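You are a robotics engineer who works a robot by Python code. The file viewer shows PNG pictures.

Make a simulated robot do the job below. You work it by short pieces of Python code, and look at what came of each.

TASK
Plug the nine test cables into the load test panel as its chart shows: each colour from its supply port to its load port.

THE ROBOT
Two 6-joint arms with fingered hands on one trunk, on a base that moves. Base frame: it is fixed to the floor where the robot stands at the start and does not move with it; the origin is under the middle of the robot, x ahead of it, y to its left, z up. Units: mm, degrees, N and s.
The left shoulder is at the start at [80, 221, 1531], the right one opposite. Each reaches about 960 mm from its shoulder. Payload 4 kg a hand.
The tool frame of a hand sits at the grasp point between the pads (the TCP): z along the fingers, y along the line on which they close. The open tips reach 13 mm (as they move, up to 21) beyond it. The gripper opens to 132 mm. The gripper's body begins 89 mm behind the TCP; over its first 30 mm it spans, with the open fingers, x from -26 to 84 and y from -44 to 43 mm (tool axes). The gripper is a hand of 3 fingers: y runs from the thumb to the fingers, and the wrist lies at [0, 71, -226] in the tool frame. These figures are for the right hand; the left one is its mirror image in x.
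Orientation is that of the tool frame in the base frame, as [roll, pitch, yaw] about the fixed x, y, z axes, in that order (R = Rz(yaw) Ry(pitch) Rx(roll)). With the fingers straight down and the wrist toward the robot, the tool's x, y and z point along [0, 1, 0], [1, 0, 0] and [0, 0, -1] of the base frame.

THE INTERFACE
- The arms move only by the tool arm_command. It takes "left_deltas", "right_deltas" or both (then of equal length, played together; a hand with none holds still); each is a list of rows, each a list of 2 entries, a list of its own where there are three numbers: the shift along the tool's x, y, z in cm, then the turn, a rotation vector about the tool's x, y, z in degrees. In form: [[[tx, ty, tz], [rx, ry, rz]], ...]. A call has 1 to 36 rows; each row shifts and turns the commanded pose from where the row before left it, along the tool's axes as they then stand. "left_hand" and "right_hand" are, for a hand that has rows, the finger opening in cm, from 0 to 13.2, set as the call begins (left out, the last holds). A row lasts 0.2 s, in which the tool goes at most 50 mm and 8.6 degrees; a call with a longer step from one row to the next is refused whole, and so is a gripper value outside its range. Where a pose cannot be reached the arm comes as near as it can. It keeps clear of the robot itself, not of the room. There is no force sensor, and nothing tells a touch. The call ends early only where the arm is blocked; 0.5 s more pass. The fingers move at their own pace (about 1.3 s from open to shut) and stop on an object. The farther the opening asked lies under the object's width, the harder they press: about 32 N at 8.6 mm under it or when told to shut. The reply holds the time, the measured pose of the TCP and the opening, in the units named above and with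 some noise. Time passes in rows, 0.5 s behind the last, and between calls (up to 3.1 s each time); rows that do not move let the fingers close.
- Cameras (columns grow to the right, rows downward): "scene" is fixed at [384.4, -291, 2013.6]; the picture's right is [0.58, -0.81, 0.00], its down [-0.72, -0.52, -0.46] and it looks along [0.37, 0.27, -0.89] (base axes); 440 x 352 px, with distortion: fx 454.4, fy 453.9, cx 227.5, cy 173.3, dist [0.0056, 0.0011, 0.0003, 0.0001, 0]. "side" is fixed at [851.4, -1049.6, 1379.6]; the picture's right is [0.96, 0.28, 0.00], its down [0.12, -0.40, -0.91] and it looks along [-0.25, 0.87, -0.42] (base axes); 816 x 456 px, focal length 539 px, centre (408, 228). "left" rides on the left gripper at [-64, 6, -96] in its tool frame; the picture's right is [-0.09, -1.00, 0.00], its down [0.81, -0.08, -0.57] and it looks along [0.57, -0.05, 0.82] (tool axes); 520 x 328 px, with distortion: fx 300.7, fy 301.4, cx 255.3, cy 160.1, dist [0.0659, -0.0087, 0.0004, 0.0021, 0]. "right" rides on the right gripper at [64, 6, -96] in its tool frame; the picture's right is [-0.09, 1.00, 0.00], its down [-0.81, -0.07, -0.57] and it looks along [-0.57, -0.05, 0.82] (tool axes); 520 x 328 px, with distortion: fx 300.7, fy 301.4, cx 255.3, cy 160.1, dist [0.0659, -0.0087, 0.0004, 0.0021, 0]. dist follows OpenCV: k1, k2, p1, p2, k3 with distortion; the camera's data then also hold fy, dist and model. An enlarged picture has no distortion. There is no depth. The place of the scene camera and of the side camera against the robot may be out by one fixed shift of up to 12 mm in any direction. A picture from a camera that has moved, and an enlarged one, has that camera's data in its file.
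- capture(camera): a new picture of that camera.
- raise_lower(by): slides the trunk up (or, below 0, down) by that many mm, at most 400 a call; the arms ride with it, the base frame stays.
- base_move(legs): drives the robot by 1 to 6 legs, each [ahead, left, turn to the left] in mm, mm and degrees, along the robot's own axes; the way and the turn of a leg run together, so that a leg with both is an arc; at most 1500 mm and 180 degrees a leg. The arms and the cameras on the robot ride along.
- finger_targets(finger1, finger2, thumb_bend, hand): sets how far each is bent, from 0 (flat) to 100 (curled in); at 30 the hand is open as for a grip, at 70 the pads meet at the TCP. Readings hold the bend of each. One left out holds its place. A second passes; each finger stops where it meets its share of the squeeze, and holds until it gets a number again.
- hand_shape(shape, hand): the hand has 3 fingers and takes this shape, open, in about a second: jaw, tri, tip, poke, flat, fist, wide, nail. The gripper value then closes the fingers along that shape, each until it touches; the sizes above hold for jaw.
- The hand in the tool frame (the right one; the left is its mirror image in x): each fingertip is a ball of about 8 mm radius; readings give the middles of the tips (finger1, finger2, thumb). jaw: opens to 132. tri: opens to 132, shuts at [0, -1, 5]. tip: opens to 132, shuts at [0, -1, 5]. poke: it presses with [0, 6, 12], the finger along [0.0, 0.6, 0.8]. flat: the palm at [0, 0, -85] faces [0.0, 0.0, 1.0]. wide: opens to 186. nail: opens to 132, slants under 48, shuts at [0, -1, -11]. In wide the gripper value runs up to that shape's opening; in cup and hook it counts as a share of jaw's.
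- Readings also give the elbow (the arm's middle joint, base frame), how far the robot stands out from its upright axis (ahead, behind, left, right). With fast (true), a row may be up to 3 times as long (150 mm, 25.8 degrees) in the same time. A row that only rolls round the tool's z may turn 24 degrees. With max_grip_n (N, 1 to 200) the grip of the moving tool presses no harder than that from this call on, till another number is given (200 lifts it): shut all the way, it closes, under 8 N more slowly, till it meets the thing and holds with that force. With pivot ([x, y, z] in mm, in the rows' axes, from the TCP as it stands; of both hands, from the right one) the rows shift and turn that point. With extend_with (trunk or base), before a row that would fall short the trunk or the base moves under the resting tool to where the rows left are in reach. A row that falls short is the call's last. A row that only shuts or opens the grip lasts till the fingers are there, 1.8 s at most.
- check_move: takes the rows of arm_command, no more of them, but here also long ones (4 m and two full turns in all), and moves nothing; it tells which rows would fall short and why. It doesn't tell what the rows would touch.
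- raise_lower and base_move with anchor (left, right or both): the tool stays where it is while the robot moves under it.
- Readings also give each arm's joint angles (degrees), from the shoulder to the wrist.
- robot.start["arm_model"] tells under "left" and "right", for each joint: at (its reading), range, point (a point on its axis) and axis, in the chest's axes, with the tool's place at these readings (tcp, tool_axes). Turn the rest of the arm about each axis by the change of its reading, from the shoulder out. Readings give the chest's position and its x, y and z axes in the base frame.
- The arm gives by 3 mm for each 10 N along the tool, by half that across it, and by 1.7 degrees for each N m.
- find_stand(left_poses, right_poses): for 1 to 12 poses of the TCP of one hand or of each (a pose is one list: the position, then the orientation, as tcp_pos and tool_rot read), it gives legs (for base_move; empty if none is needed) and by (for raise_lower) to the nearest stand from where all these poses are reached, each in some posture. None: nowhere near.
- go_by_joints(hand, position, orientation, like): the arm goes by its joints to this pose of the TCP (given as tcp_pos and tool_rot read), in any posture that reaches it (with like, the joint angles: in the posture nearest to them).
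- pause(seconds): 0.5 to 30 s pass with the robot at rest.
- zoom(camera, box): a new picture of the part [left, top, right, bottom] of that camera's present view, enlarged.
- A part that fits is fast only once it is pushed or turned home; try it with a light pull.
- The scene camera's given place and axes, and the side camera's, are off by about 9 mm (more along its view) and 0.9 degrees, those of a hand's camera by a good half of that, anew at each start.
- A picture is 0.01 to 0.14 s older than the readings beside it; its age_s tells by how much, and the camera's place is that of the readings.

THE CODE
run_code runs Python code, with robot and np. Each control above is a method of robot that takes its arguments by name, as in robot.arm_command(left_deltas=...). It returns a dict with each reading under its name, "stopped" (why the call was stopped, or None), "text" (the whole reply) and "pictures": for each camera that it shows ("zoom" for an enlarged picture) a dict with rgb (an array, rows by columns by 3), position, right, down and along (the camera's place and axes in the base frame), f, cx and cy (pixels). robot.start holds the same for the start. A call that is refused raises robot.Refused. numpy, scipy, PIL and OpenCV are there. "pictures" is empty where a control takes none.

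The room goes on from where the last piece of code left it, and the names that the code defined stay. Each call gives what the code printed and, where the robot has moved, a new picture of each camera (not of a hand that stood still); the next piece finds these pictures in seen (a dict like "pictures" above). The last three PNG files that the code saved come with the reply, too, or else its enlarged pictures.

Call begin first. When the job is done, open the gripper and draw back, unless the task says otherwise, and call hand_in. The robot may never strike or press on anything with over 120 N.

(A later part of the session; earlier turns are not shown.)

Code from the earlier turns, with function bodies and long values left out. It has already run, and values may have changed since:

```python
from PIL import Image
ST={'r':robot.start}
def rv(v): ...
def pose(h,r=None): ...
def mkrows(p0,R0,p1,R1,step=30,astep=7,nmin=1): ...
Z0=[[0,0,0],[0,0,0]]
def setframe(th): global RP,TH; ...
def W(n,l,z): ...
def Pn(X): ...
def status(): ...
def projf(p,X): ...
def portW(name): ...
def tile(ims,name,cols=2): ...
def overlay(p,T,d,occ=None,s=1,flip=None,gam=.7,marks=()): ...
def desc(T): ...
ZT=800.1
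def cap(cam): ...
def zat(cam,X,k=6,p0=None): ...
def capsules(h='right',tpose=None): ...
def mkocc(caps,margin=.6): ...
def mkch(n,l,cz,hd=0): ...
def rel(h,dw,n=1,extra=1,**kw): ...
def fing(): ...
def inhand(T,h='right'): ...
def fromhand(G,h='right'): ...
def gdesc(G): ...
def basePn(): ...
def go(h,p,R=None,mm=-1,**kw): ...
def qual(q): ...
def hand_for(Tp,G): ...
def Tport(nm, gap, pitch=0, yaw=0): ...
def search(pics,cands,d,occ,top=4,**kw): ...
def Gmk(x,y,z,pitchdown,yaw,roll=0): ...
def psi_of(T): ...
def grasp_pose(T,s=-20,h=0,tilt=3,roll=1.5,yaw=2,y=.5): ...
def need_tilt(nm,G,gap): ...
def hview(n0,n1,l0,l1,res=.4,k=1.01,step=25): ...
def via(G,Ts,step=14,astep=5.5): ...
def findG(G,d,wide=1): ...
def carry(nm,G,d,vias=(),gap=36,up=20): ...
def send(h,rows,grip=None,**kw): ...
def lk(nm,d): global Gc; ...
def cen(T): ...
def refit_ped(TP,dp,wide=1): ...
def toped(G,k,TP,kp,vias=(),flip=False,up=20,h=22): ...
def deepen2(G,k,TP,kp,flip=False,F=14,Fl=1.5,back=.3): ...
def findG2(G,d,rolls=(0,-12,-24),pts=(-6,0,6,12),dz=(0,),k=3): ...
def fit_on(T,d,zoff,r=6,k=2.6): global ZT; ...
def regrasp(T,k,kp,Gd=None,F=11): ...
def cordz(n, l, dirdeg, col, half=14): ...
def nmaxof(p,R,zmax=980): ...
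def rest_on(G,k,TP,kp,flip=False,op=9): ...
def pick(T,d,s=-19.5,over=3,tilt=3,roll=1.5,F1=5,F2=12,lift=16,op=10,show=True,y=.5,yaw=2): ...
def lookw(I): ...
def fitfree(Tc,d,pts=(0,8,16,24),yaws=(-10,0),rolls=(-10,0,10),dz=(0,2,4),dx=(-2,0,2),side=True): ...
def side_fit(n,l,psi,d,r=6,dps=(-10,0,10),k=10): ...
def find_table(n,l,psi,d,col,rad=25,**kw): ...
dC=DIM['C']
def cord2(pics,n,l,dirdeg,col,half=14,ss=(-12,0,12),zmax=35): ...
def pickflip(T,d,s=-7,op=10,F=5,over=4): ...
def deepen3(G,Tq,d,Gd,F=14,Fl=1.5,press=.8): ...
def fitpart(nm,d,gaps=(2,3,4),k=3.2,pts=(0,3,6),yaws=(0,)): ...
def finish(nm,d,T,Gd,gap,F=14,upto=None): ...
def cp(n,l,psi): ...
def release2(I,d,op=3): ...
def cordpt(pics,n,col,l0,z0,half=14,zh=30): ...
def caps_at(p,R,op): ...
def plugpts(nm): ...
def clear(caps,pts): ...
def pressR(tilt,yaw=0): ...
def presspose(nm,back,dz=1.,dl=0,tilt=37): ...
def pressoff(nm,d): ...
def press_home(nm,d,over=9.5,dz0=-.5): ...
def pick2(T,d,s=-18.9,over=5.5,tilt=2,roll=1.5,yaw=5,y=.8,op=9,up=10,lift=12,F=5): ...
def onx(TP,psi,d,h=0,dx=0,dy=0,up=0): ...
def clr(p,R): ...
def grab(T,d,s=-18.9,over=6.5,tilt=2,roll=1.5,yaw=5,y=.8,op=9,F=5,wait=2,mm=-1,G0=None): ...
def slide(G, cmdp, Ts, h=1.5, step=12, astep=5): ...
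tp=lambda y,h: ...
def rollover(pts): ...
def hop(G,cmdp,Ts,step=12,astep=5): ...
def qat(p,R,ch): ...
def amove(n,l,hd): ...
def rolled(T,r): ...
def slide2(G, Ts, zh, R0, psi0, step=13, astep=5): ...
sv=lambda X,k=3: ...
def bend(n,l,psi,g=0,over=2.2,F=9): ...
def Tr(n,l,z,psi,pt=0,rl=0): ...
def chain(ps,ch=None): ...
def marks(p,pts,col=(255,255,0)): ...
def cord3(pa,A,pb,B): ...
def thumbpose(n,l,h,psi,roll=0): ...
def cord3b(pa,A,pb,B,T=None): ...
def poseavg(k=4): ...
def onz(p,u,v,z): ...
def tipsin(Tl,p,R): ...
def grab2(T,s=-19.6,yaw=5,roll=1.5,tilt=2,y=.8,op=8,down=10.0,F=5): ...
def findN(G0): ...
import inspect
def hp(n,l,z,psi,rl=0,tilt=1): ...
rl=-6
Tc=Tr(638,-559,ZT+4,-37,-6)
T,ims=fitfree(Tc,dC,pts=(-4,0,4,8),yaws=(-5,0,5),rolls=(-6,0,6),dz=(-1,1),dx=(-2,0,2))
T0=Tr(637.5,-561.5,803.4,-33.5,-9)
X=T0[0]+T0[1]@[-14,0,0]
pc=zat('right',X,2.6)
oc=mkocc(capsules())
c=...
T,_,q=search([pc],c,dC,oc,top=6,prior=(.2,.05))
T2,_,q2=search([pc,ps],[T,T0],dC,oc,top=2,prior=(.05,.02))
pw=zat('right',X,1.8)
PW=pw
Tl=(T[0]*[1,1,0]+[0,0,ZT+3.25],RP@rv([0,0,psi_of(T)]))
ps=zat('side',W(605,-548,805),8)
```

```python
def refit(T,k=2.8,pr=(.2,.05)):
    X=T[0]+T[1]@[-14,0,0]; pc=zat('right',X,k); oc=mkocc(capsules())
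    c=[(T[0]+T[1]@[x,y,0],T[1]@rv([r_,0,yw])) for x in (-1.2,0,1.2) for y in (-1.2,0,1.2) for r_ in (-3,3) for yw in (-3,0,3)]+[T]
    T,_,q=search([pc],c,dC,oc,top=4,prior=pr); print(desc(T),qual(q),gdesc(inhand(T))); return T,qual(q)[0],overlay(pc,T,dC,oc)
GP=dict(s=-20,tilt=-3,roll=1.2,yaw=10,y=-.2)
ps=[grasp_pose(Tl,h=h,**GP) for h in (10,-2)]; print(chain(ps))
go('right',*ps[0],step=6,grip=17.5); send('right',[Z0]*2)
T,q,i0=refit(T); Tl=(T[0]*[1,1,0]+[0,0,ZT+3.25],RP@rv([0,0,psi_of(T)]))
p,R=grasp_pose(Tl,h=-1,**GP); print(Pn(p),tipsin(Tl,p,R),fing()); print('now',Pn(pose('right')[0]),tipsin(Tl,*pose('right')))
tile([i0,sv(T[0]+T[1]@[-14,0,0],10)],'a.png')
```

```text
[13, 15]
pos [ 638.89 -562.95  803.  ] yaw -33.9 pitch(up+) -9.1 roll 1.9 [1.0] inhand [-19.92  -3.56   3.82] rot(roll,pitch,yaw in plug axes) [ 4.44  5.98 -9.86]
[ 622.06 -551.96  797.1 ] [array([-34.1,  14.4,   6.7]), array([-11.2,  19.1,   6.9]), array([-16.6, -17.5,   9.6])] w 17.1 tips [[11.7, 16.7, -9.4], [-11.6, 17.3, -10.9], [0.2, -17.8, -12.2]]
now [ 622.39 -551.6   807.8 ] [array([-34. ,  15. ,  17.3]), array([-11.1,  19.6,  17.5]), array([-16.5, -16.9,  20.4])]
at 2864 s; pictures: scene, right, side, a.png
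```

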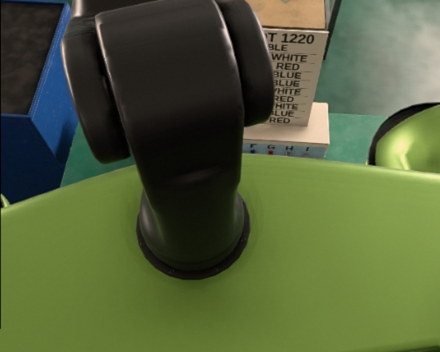

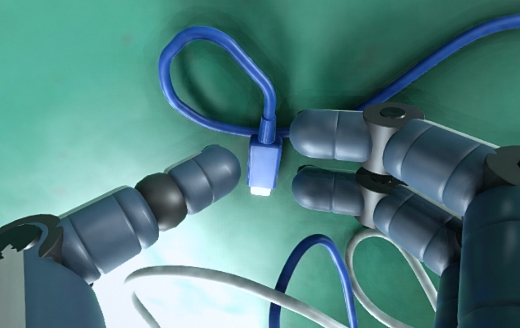

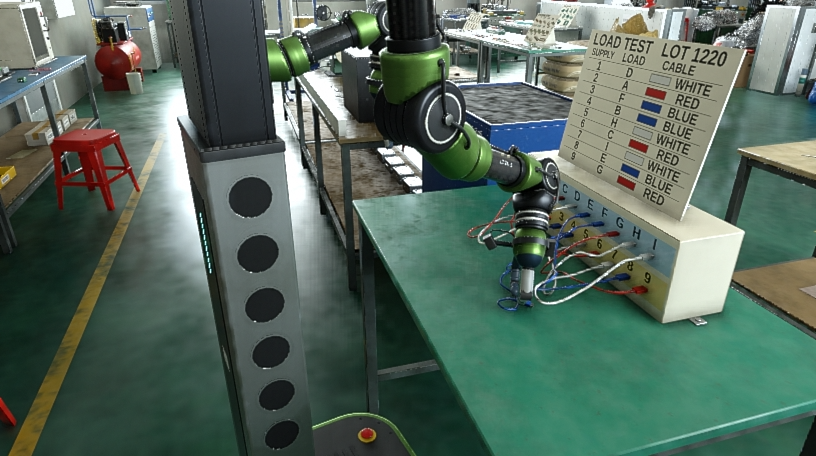

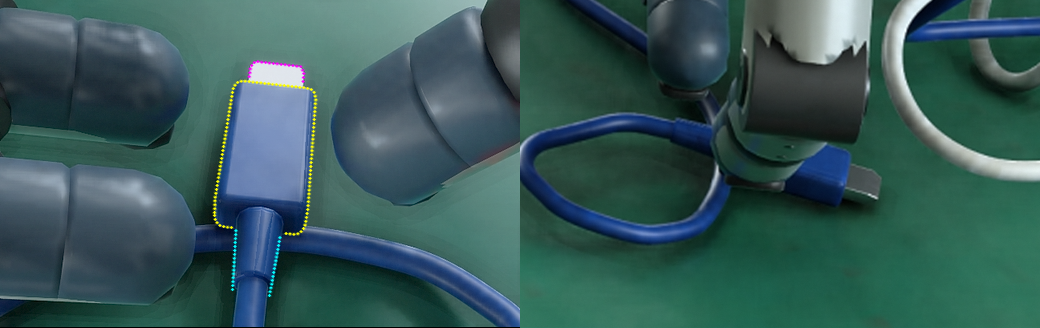

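```python
p,R=grasp_pose(Tl,h=-1.8,**GP); CMD=(p,R)
go('right',p,R,step=3); send('right',[Z0]*2)
print(Pn(pose('right')[0]),tipsin(Tl,*pose('right')),fing())
T,q,i0=refit(T)
tile([i0,sv(T[0]+T[1]@[-14,0,0],10)],'a.png')
```

```text
[ 622.52 -549.9   797.7 ] [array([-34.8,  16.4,   7.3]), array([-11.9,  21. ,   7.6]), array([-17.4, -15.3,   9.4])] w 17.6 tips [[11.7, 16.7, -9.4], [-11.6, 17.3, -10.9], [0.1, -17.5, -11.5]]
pos [ 639.57 -561.75  802.69] yaw -34.0 pitch(up+) -9.1 roll 1.3 [0.97] inhand [-20.13  -3.99  -5.91] rot(roll,pitch,yaw in plug axes) [ 3.28  6.22 -9.96]
at 2866 s; pictures: scene, right, side, a.png
```

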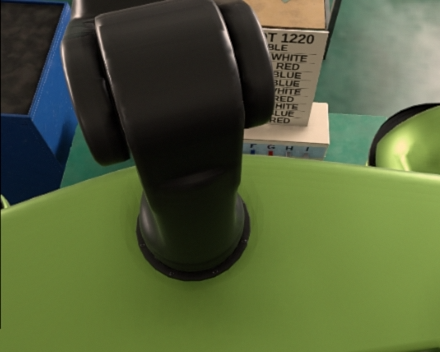

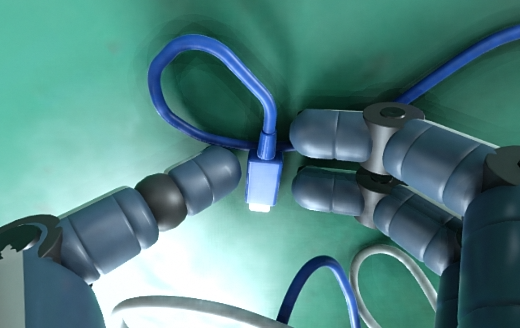

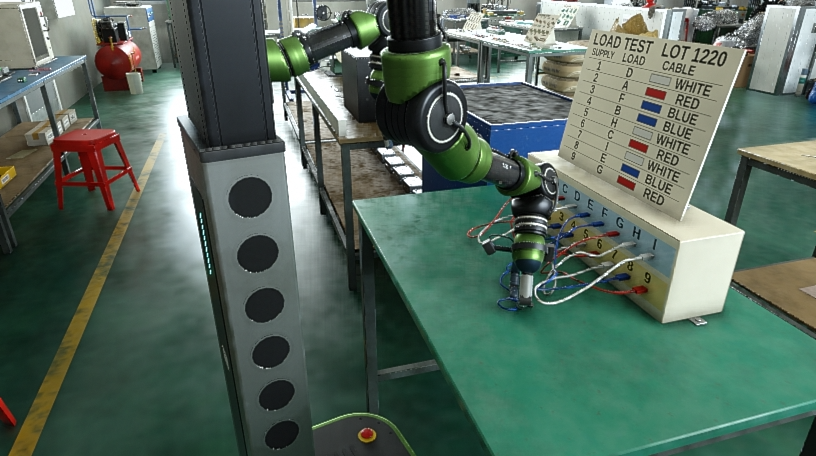

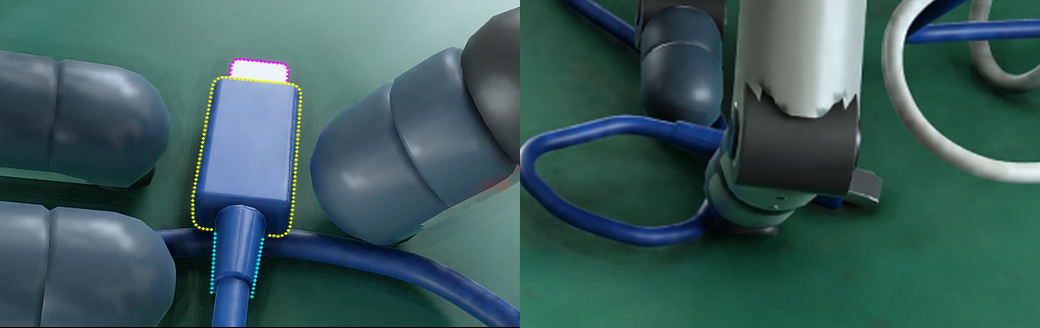

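```python
G=inhand(T)
send('right',[Z0],grip=0,max_grip_n=4); send('right',[Z0]*3)
print(Pn(pose('right')[0]),fing())
G,q,i0=findG(Gmk(G[0][0],-2.4,G[0][2]-1,6,-7,2),dC,1)
tile([i0,sv(T[0]+T[1]@[-14,0,0],10)],'a.png')
```

```text
[ 622.49 -549.77  797.5 ] w 7.2 tips [[11.9, 9.5, -10.3], [-11.5, 10.8, -11.1], [-0.3, -13.5, -12.6]]
inhand [-22.1   -3.02  -5.03] rot(roll,pitch,yaw in plug axes) [-2.41  5.62 -7.27] [0.94] w 7.2 tips [[11.9, 9.5, -10.3], [-11.5, 10.8, -11.1], [-0.3, -13.5, -12.6]]
at 2868 s; pictures: scene, right, side, a.png
```

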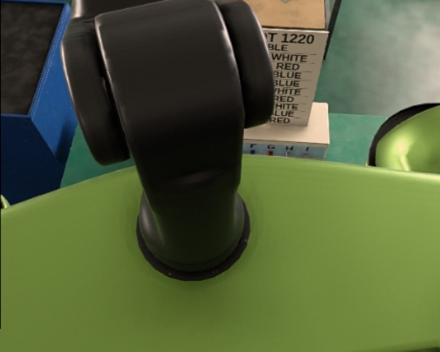

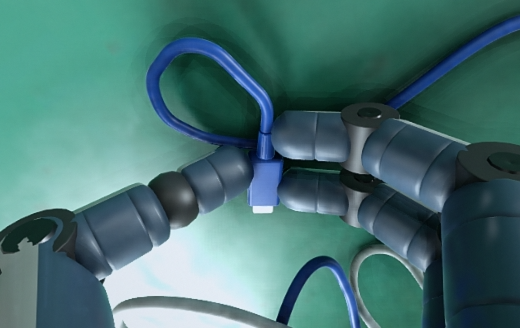

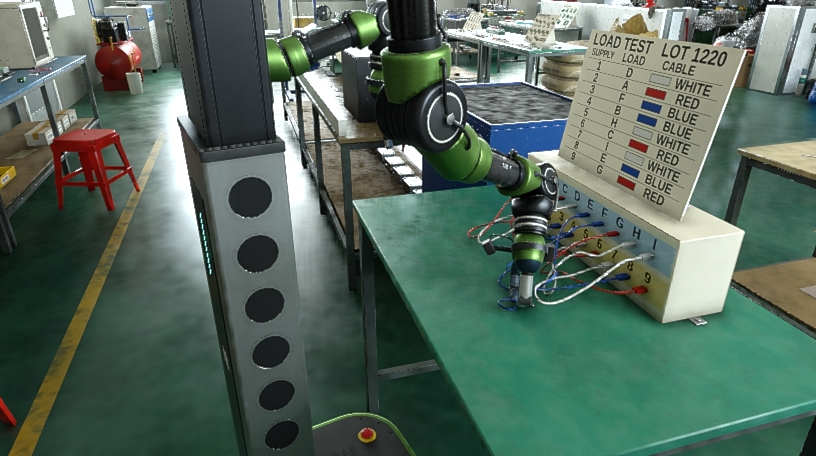

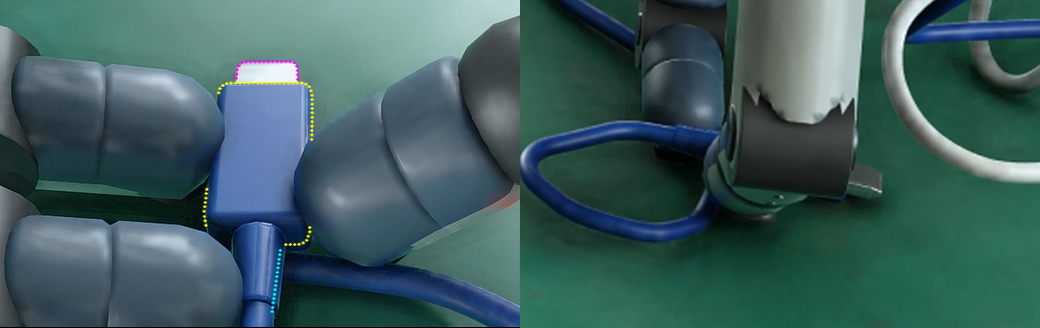

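```python
G0=G
p0,R0=pose('right')
send('right',mkrows(np.array([p0[0],p0[1],CMD[0][2]]),R0,p0+[0,0,6.5],R0,step=2)+[Z0]*2)
print(Pn(pose('right')[0]),fing())
G,q,i0=findG(G,dC,1); T=fromhand(G); print(desc(T))
tile([i0,sv(T[0]+T[1]@[-14,0,0],10)],'a.png')
for gx in (-20,-22,-23.5):
    print(gx,[round(need_tilt('B',Gmk(gx,-2.5,gz,3,-7,0),-.3),1) for gz in (-6,-8,-9.5)])
```

```text
[ 621.36 -550.24  803.1 ] w 6.5 tips [[11.9, 9.5, -10.3], [-11.5, 10.8, -11.1], [0.1, -12.8, -11.9]]
inhand [-20.32  -2.6   -5.96] rot(roll,pitch,yaw in plug axes) [-0.84  6.52 -6.  ] [0.95] w 6.5 tips [[11.9, 9.5, -10.3], [-11.5, 10.8, -11.1], [0.1, -12.8, -11.9]]
pos [ 639.15 -560.92  808.06] yaw -30.2 pitch(up+) -9.3 roll -2.3
-20 [np.float64(5.4), np.float64(5.4), np.float64(5.4)]
-22 [np.float64(2.9), np.float64(2.9), np.float64(2.9)]
-23.5 [np.float64(1.1), np.float64(1.1), np.float64(1.1)]
at 2869 s; pictures: scene, right, side, a.png
```

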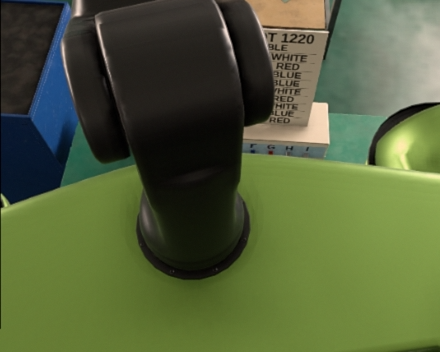

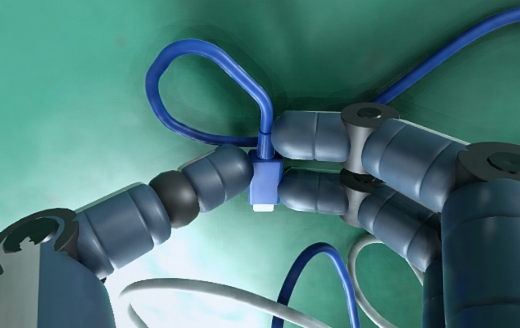

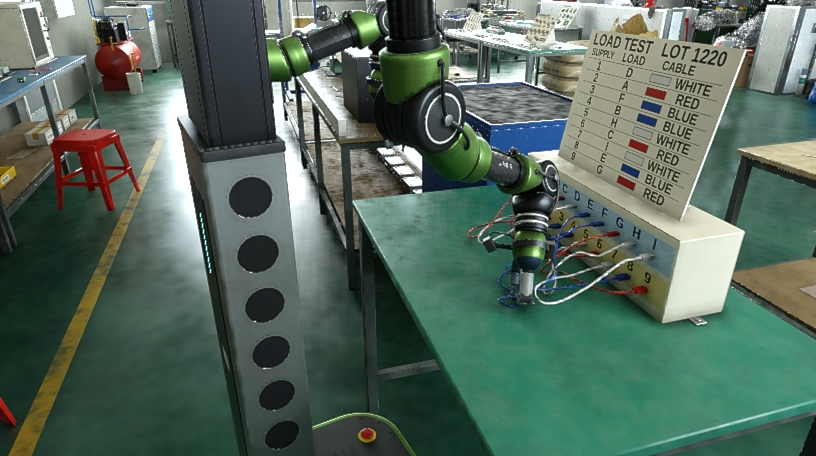

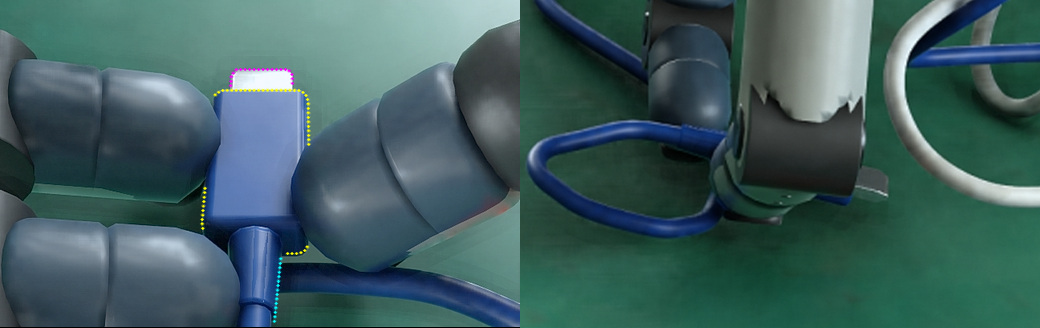

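```python
ims=[]
for F in (6,8):
    send('right',[Z0]*3,grip=0,max_grip_n=F); G,q,i0=findG(G,dC,.7); ims.append(i0)
T=fromhand(G); ims.append(sv(T[0]+T[1]@[-14,0,0],12)); print(desc(T))
tile(ims,'a.png')
```

```text
inhand [-20.12  -2.36  -6.23] rot(roll,pitch,yaw in plug axes) [-1.13  6.31 -5.92] [0.95] w 6.2 tips [[11.9, 9.5, -10.3], [-11.5, 10.8, -11.1], [0.1, -12.8, -11.9]]
inhand [-19.95  -2.32  -6.29] rot(roll,pitch,yaw in plug axes) [-3.76  6.96 -5.83] [1.0] w 6.3 tips [[11.9, 9.5, -10.3], [-12.1, 11.9, -9.3], [-1.2, -11.5, -12.6]]
pos [ 639.16 -560.38  808.47] yaw -30.1 pitch(up+) -9.7 roll -5.2
at 2871 s; pictures: scene, side, a.png
```

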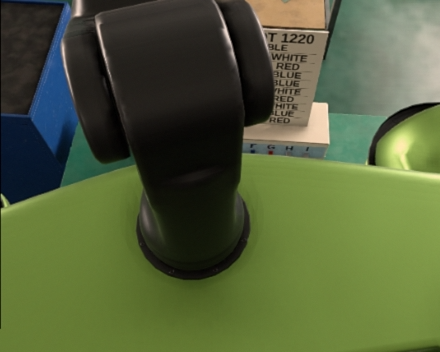

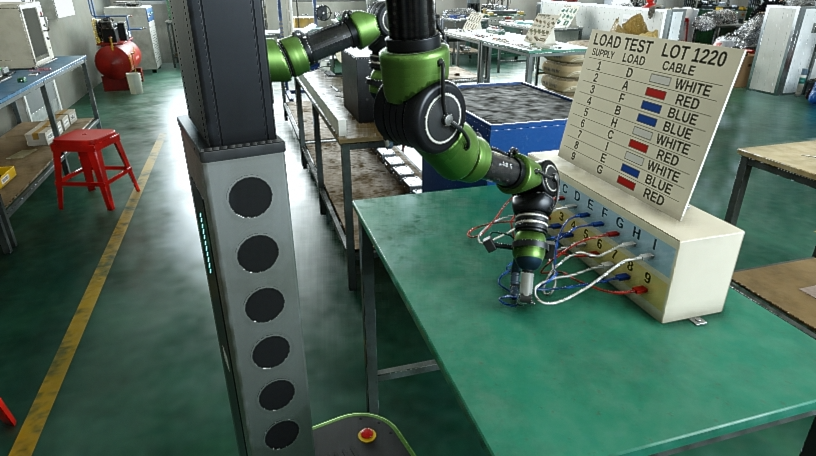

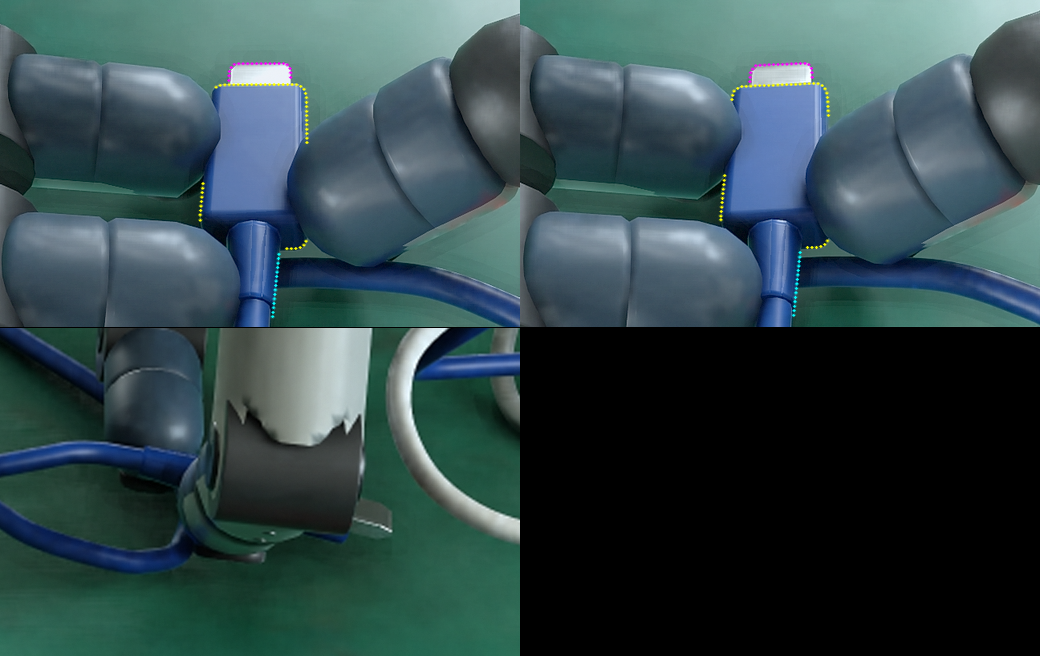

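```python
send('right',[Z0]*12); G,q,i0=findG(G,dC,.6)
rel('right',[0,0,10],n=5,extra=2); G,q,i1=findG(G,dC,.6)
T=fromhand(G); print(desc(T))
tile([i0,i1,sv(T[0]+T[1]@[-24,0,0],7),cap('right')['rgb']],'a.png')
```

```text
inhand [-19.94  -2.28  -6.27] rot(roll,pitch,yaw in plug axes) [-4.04  7.19 -5.67] [1.0] w 6.3 tips [[11.7, 10.1, -11.2], [-12.1, 11.9, -9.3], [-1.2, -11.5, -12.6]]
inhand [-19.99  -2.28  -6.2 ] rot(roll,pitch,yaw in plug axes) [-4.1   7.14 -5.61] [0.97] w 6.3 tips [[11.7, 10.1, -11.2], [-12.1, 11.9, -9.3], [-1.2, -11.5, -12.6]]
pos [ 639.61 -561.78  818.48] yaw -29.9 pitch(up+) -9.8 roll -5.5
at 2875 s; pictures: scene, right, side, a.png
```

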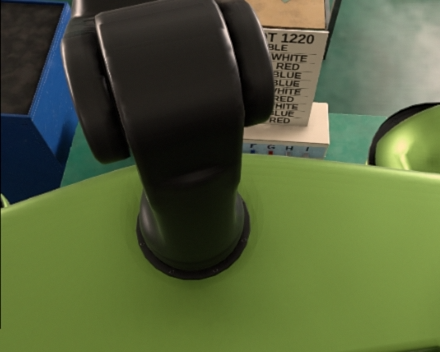

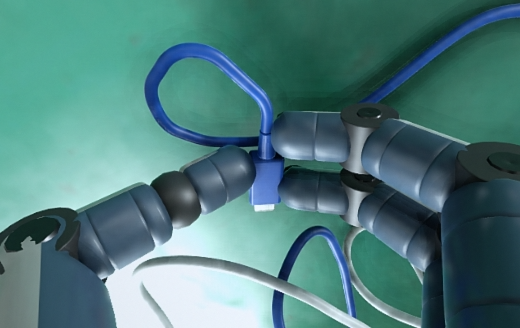

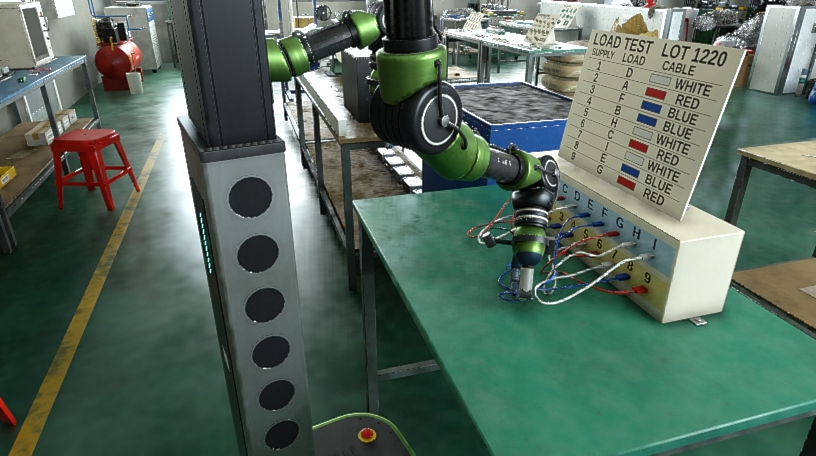

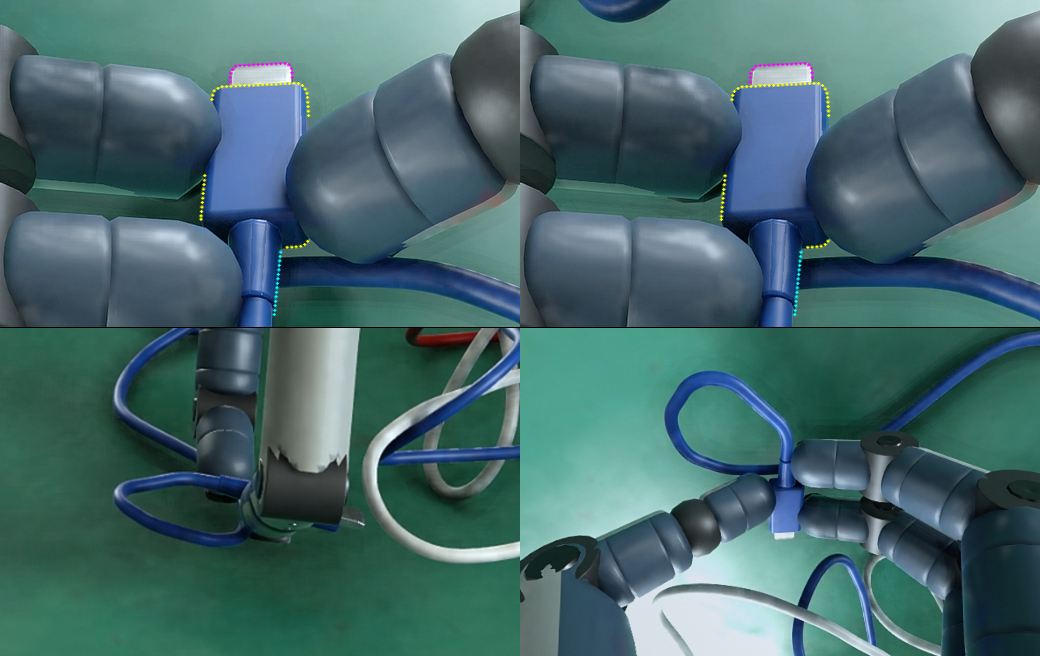

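```python
Ts=[Tr(625,-552,835,-27,-7,-4),Tr(610,-525,850,-15,-5,-3)]
print(chain([hand_for(t,G) for t in Ts]))
via(G,Ts,step=6,astep=3); send('right',[Z0]*2)
G,q,i1=findG(G,dC,.6); T=fromhand(G); print(desc(T))
tile([i1,sv(T[0]+T[1]@[-24,0,0],6),cap('right')['rgb'],sv(W(700,-400,850),2.5)],'a.png')
```

```text
[13, 13]
inhand [-19.96  -2.29  -6.19] rot(roll,pitch,yaw in plug axes) [-6.01  6.77 -5.67] [1.0] w 6.3 tips [[11.7, 10.1, -11.2], [-12.1, 11.9, -9.3], [-1.2, -11.5, -12.6]]
pos [ 609.15 -523.73  851.19] yaw -15.2 pitch(up+) -4.7 roll -4.7
at 2878 s; pictures: scene, right, side, a.png
```

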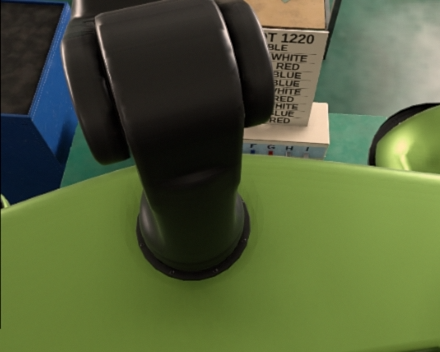

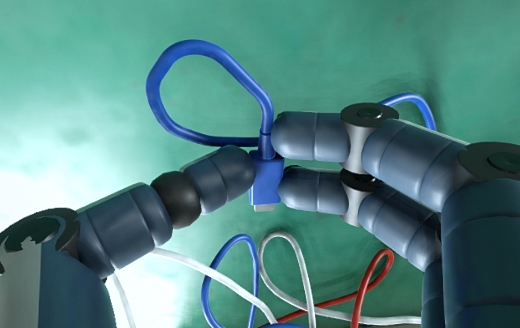

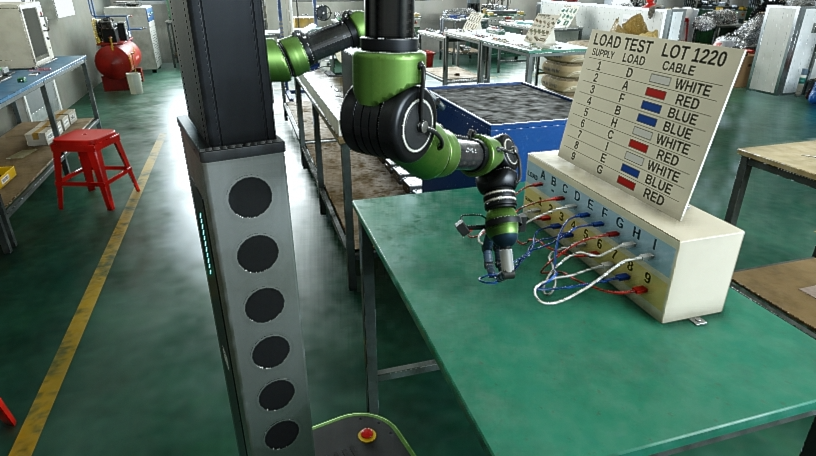

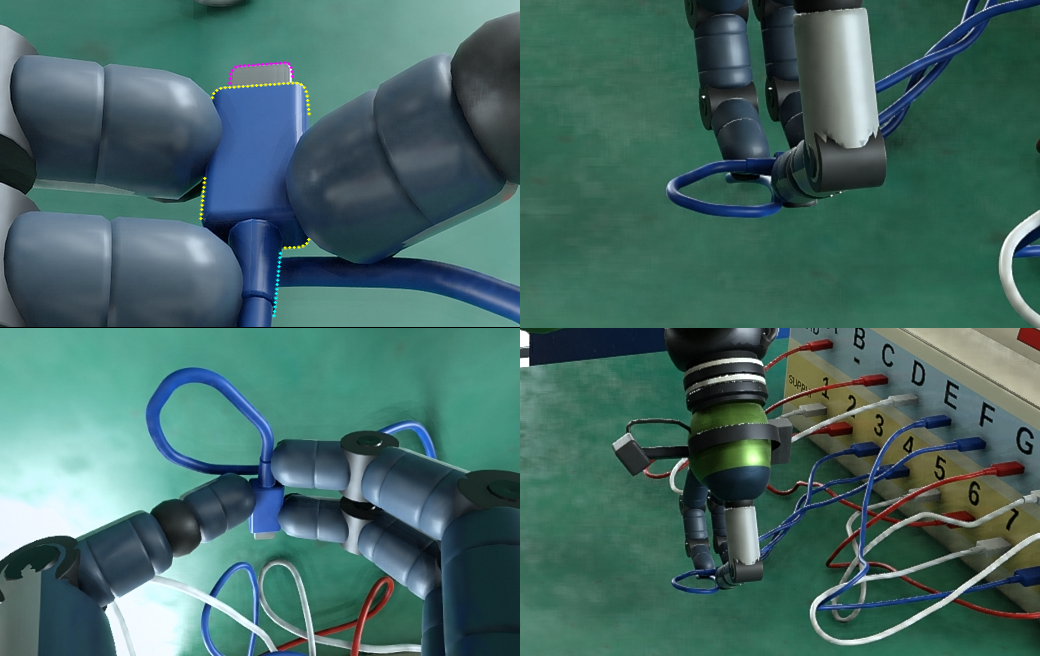

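```python
pl=cap('left'); ps_=zat('side',W(680,-330,850),3.2)
tile([pl['rgb'],ps_['rgb']],'a.png',1)
print(Pn(pl['position']),pl['along'])
for X in [W(700,-300,800),W(650,-300,800),W(600,-300,800),W(650,-250,800),W(650,-350,800),W(650,-300,850),W(650,-300,900)]: print(Pn(X),np.round(projf(pl,X)),np.round(projf(ps_,X)))
```

```text
[ 484.67 -233.6  1155.8 ] [-0.05  0.69 -0.72]
[ 700. -300.  800.] [ 284. -189.] [411. 269.]
[ 650. -300.  800.] [ 335. -183.] [349. 278.]
[ 600. -300.  800.] [ 393. -177.] [286. 287.]
[ 650. -250.  800.] [ 315. -101.] [322. 250.]
[ 650. -350.  800.] [ 361. -291.] [377. 308.]
[ 650. -300.  850.] [ 311. -206.] [352. 216.]
[ 650. -300.  900.] [ 277. -239.] [356. 153.]
at 2878 s; pictures: a.png
```

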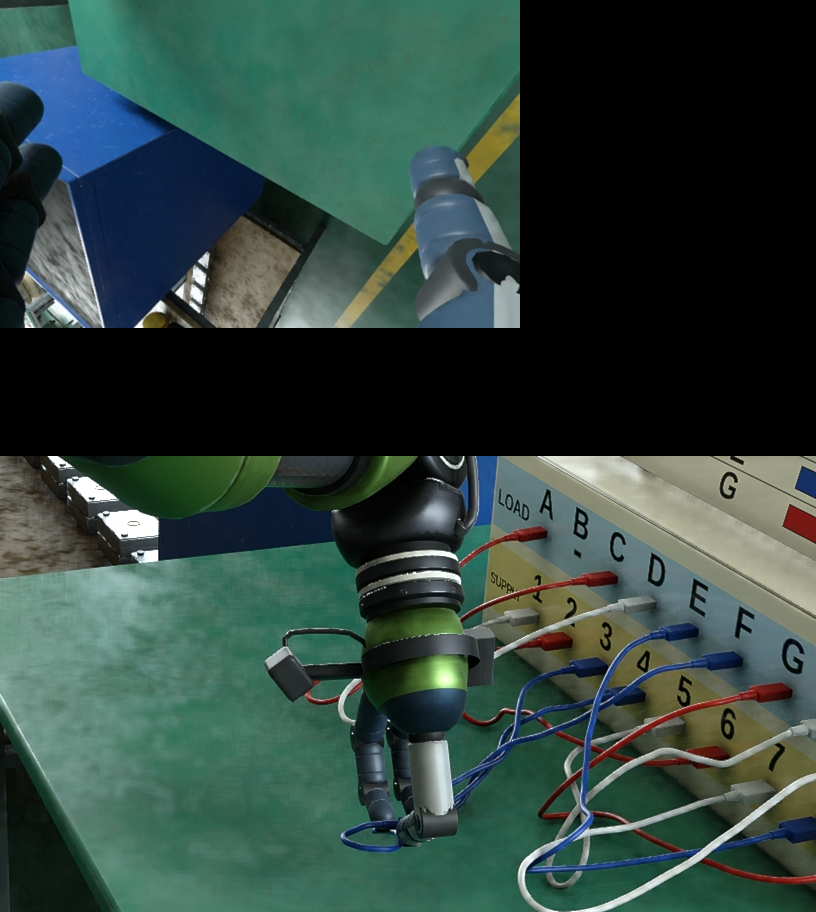

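```python
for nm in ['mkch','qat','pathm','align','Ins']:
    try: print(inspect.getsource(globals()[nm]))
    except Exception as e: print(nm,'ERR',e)
print(basePn())
```

```text
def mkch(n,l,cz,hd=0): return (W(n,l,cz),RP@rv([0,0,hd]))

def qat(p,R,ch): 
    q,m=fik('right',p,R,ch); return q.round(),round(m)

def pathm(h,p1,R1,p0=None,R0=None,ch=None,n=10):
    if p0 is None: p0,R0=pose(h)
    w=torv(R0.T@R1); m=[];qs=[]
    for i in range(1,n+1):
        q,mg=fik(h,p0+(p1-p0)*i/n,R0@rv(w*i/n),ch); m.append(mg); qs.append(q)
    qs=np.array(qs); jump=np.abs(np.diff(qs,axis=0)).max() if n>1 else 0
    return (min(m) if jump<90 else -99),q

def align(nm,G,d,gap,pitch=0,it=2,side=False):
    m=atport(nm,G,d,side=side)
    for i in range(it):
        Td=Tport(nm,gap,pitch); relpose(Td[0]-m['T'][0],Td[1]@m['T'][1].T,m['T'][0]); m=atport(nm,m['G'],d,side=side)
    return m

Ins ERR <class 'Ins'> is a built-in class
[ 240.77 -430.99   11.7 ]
at 2878 s; pictures: none, as the robot has not moved
```

```python
Ts=[Tr(610,-525,850,-15,-5,-3),Tr(615,-490,885,-5,-3,-3),Tr(630,-430,910,0,0,-3),Tr(660,-360,925,0,0,-2),Tr(720,-300,925,0,0,0),Tport('B',36),Tport('B',0)]
cz=ST['r']['chest position'][2]
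for nm,ch in [('now',None),('B',mkch(245,-383,cz,23.5)),('mid',mkch(243,-407,cz,17.5))]:
    print(nm,[qat(*hand_for(t,G),ch)[1] for t in Ts])
print(qat(*hand_for(Ts[-1],G),mkch(245,-383,cz,23.5)))
```

```text
now [15, 12, 9, -1, 10, 5, -9]
B [22, 18, 13, 7, 10, 18, 16]
mid [17, 15, 10, 7, 8, 14, 8]
(array([-16.,  21.,   0.,  57., -31., -94., -51.]), 16)
at 2878 s; pictures: none, as the robot has not moved
```

```python
amove(245,-383,23.5); send('right',[Z0])
G,q,i1=findG(G,dC,.6); T=fromhand(G); print(desc(T))
tile([i1,sv(T[0]+T[1]@[-24,0,0],6)],'a.png'); status()
```

```text
base [ 247.7  -380.76   23.7 ] None [ 590.22 -518.81  844.2 ] w 6.3 tips [[11.7, 10.1, -11.2], [-12.1, 11.9, -9.3], [-1.2, -11.5, -12.6]]
inhand [-19.98  -2.3   -6.09] rot(roll,pitch,yaw in plug axes) [-6.52  6.91 -5.64] [1.0] w 6.3 tips [[11.7, 10.1, -11.2], [-12.1, 11.9, -9.3], [-1.2, -11.5, -12.6]]
pos [ 609.16 -524.25  850.97] yaw -14.8 pitch(up+) -4.9 roll -5.5
left [ 468.78  -67.6  1072.1 ] [147.6, -0.2, 140.6] w 131.8 q [-4.9, -29.1, 0.0, 136.9, -0.2, -115.4, -0.2]
right [ 590.   -518.79  844.3 ] [178.8, 1.8, -156.7] w 6.3 q [-4.8, -21.6, 0.0, 93.1, -31.0, -95.2, -48.3]
base [412.5, -190.2, 55.8] chest [412.1, -191.1, 1578.3] t 2881.9
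at 2882 s; pictures: scene, left, side, a.png
```

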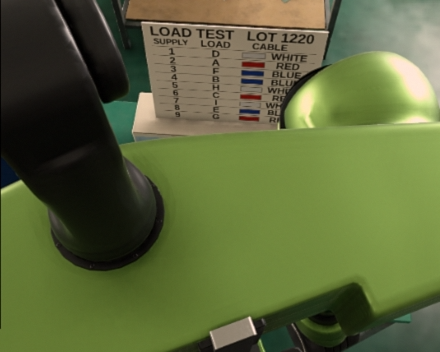

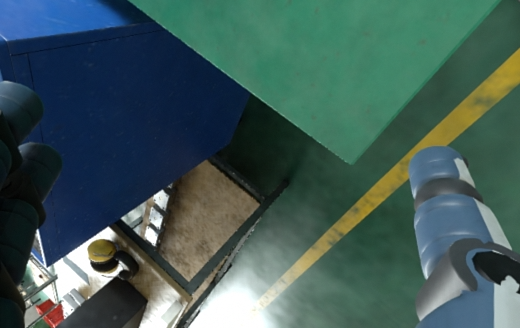

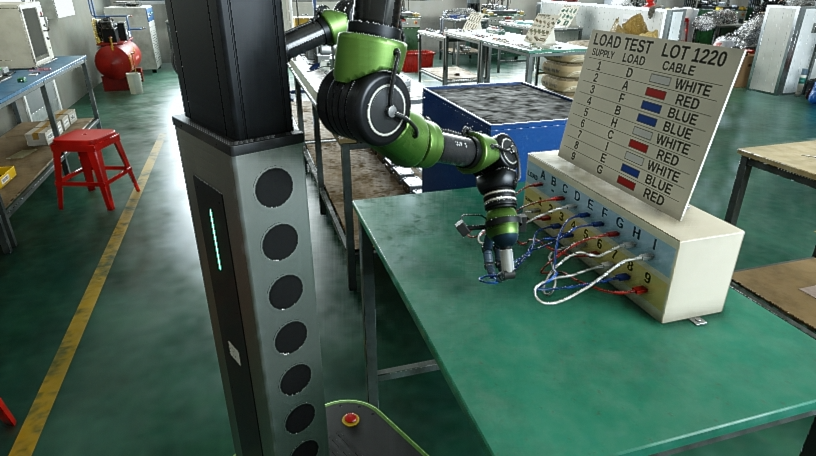

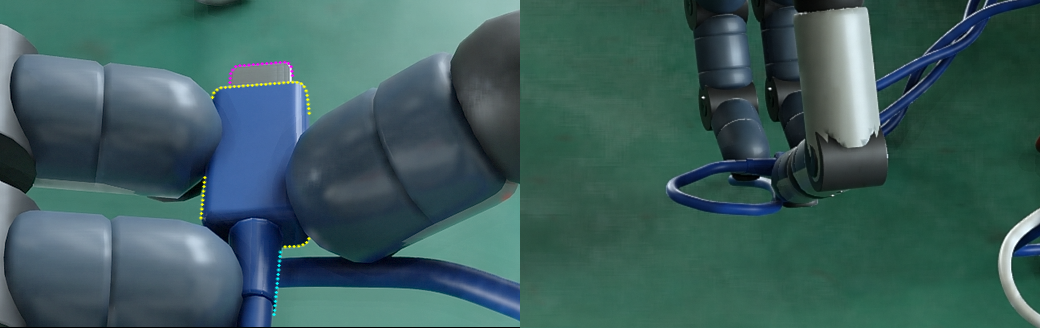

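```python
ims=[]
for t in [Tr(612,-495,882,-5,-3,-4),Tr(625,-450,905,3,0,-4)]:
    via(G,[t],step=8,astep=3); send('right',[Z0])
    G,q,i1=findG(G,dC,.6); T=fromhand(G); ims+=[i1,sv(T[0]+T[1]@[10,20,-30],4)]
    if q<.7: break
tile(ims,'a.png')
```

```text
inhand [-19.87  -2.3   -6.18] rot(roll,pitch,yaw in plug axes) [-6.96  7.07 -5.57] [1.0] w 6.3 tips [[11.7, 10.1, -11.2], [-12.1, 11.9, -9.3], [-1.2, -11.5, -12.6]]
inhand [-20.03  -2.32  -5.89] rot(roll,pitch,yaw in plug axes) [-7.52  7.48 -5.52] [0.96] w 6.4 tips [[11.7, 10.1, -11.2], [-12.1, 11.9, -9.3], [-1.2, -11.5, -12.6]]
at 2886 s; pictures: scene, right, side, a.png
```

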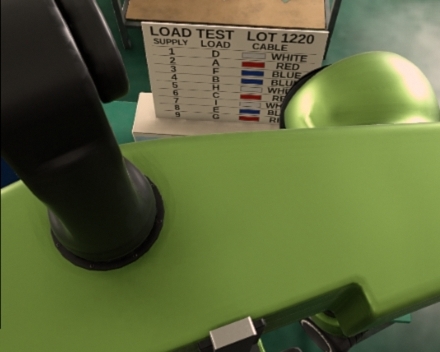

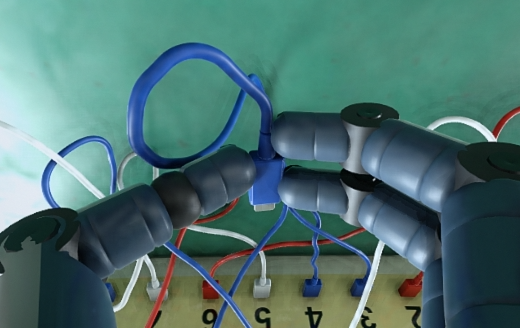

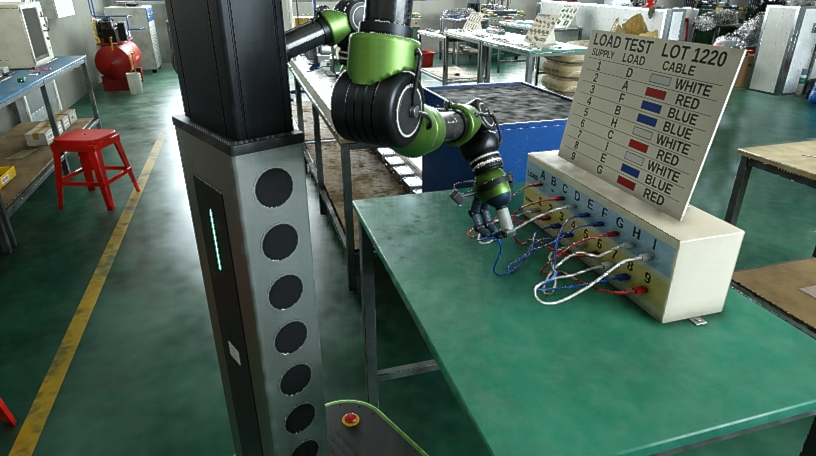

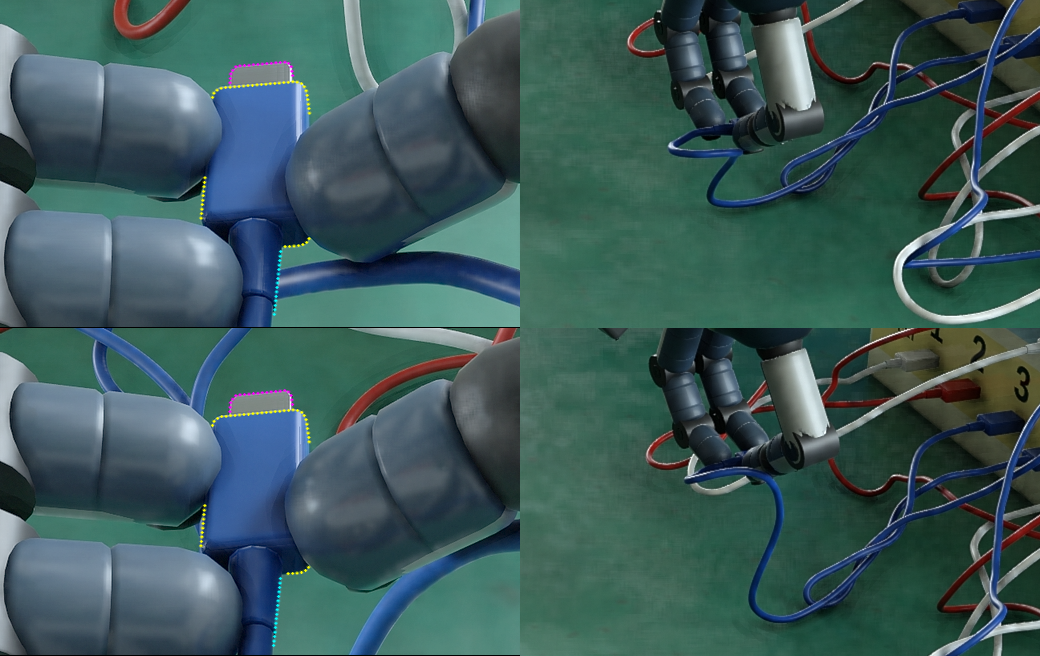

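```python
ims=[]
for t in [Tr(650,-385,920,5,0,-5),Tr(700,-325,925,3,0,-3)]:
    via(G,[t],step=8,astep=3); send('right',[Z0])
    G,q,i1=findG(G,dC,.6); T=fromhand(G); ims+=[i1,sv(T[0]+T[1]@[10,-30,-50],3.5)]
    if q<.7 or G[0][2]>-5: break
tile(ims,'a.png')
```

```text
inhand [-19.96  -2.34  -5.83] rot(roll,pitch,yaw in plug axes) [-7.85  7.85 -5.5 ] [1.0] w 6.4 tips [[11.7, 10.1, -11.2], [-12.1, 11.9, -9.3], [-1.2, -11.5, -12.6]]
inhand [-20.53  -2.35  -5.18] rot(roll,pitch,yaw in plug axes) [-10.19   6.84  -5.51] [0.95] w 6.4 tips [[11.7, 10.1, -11.2], [-12.1, 11.9, -9.3], [-1.2, -11.5, -12.6]]
at 2892 s; pictures: scene, right, side, a.png
```

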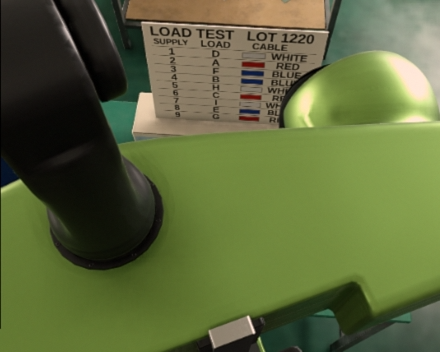

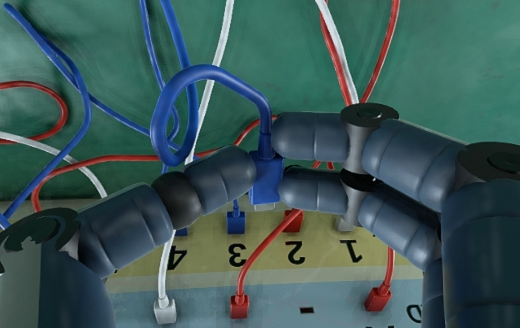

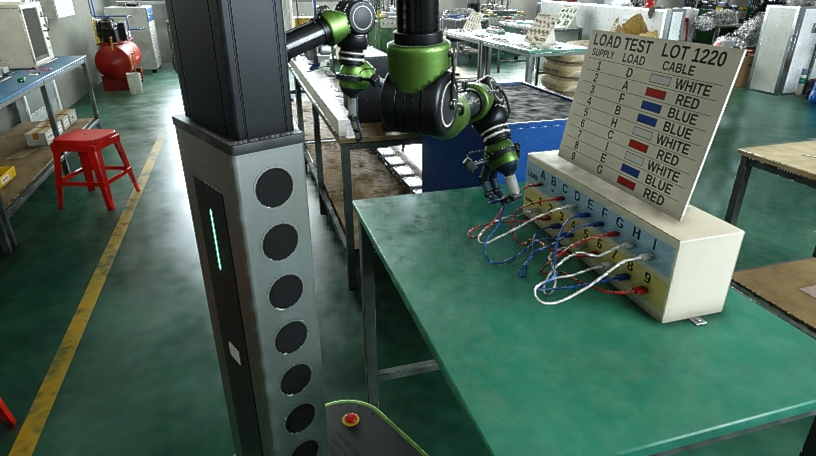

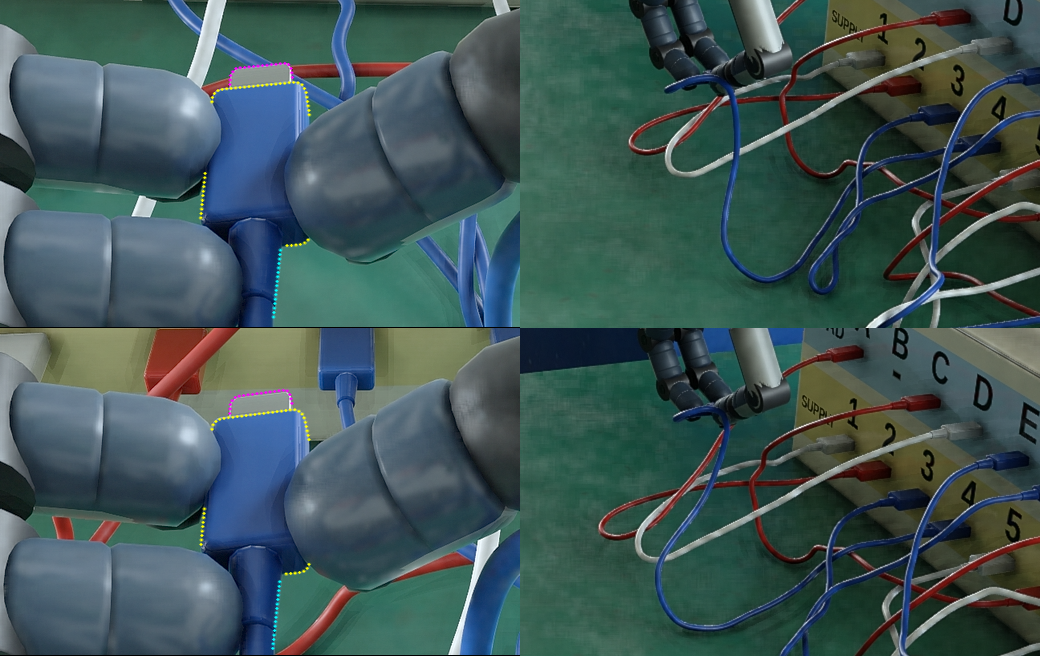

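```python
p0,R0=pose('right')
def clear(G,gap,nbs=('A','C'),roll=0):
    Tt=Tport('B',gap); p,R=hand_for((Tt[0],Tt[1]@rv([roll,0,0])),G); out={}
    for nb in nbs:
        pts=[(portW(nb)+W(-s,y,z),0) for s in np.linspace(0,24,7) for y in (-6.25,0,6.25) for z in (3.25,)]+[(portW(nb)+W(-s,0,0),2.8) for s in np.linspace(24,50,7)]
        best=99
        for c in capsules():
            a,b,r=p+R@(R0.T@(c[0]-p0)),p+R@(R0.T@(c[1]-p0)),c[2]
            for X,rr in pts:
                t=np.clip((X-a)@(b-a)/max((b-a)@(b-a),1e-6),0,1); best=min(best,np.linalg.norm(X-a-t*(b-a))-r-rr)
        out[nb]=round(best,1)
    return out
for rl in (-6,-10,-14): print(rl,clear(Gmk(-20,-2.3,-5.8,7,-5.5,rl),0))
```

```text
-6 {'A': np.float64(3.8), 'C': np.float64(9.0)}
-10 {'A': np.float64(6.1), 'C': np.float64(6.4)}
-14 {'A': np.float64(8.6), 'C': np.float64(3.7)}
at 2892 s; pictures: none, as the robot has not moved
```

```python
G,im=carry('B',G,dC,[Tr(755,-293,922,0,0,-2)],up=0)
tile([im,sv(portW('B')+W(-60,0,-10),5)] if im is not None else [sv(portW('B')+W(-60,0,-10),3)],'a.png')
```

```text
inhand [-20.14  -2.29  -5.27] rot(roll,pitch,yaw in plug axes) [-8.58  8.15 -5.3 ] [0.96] w 6.4 tips [[11.7, 10.1, -11.2], [-12.1, 11.9, -9.3], [-1.2, -11.5, -12.6]]
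at 2896 s; pictures: scene, right, side, a.png
```

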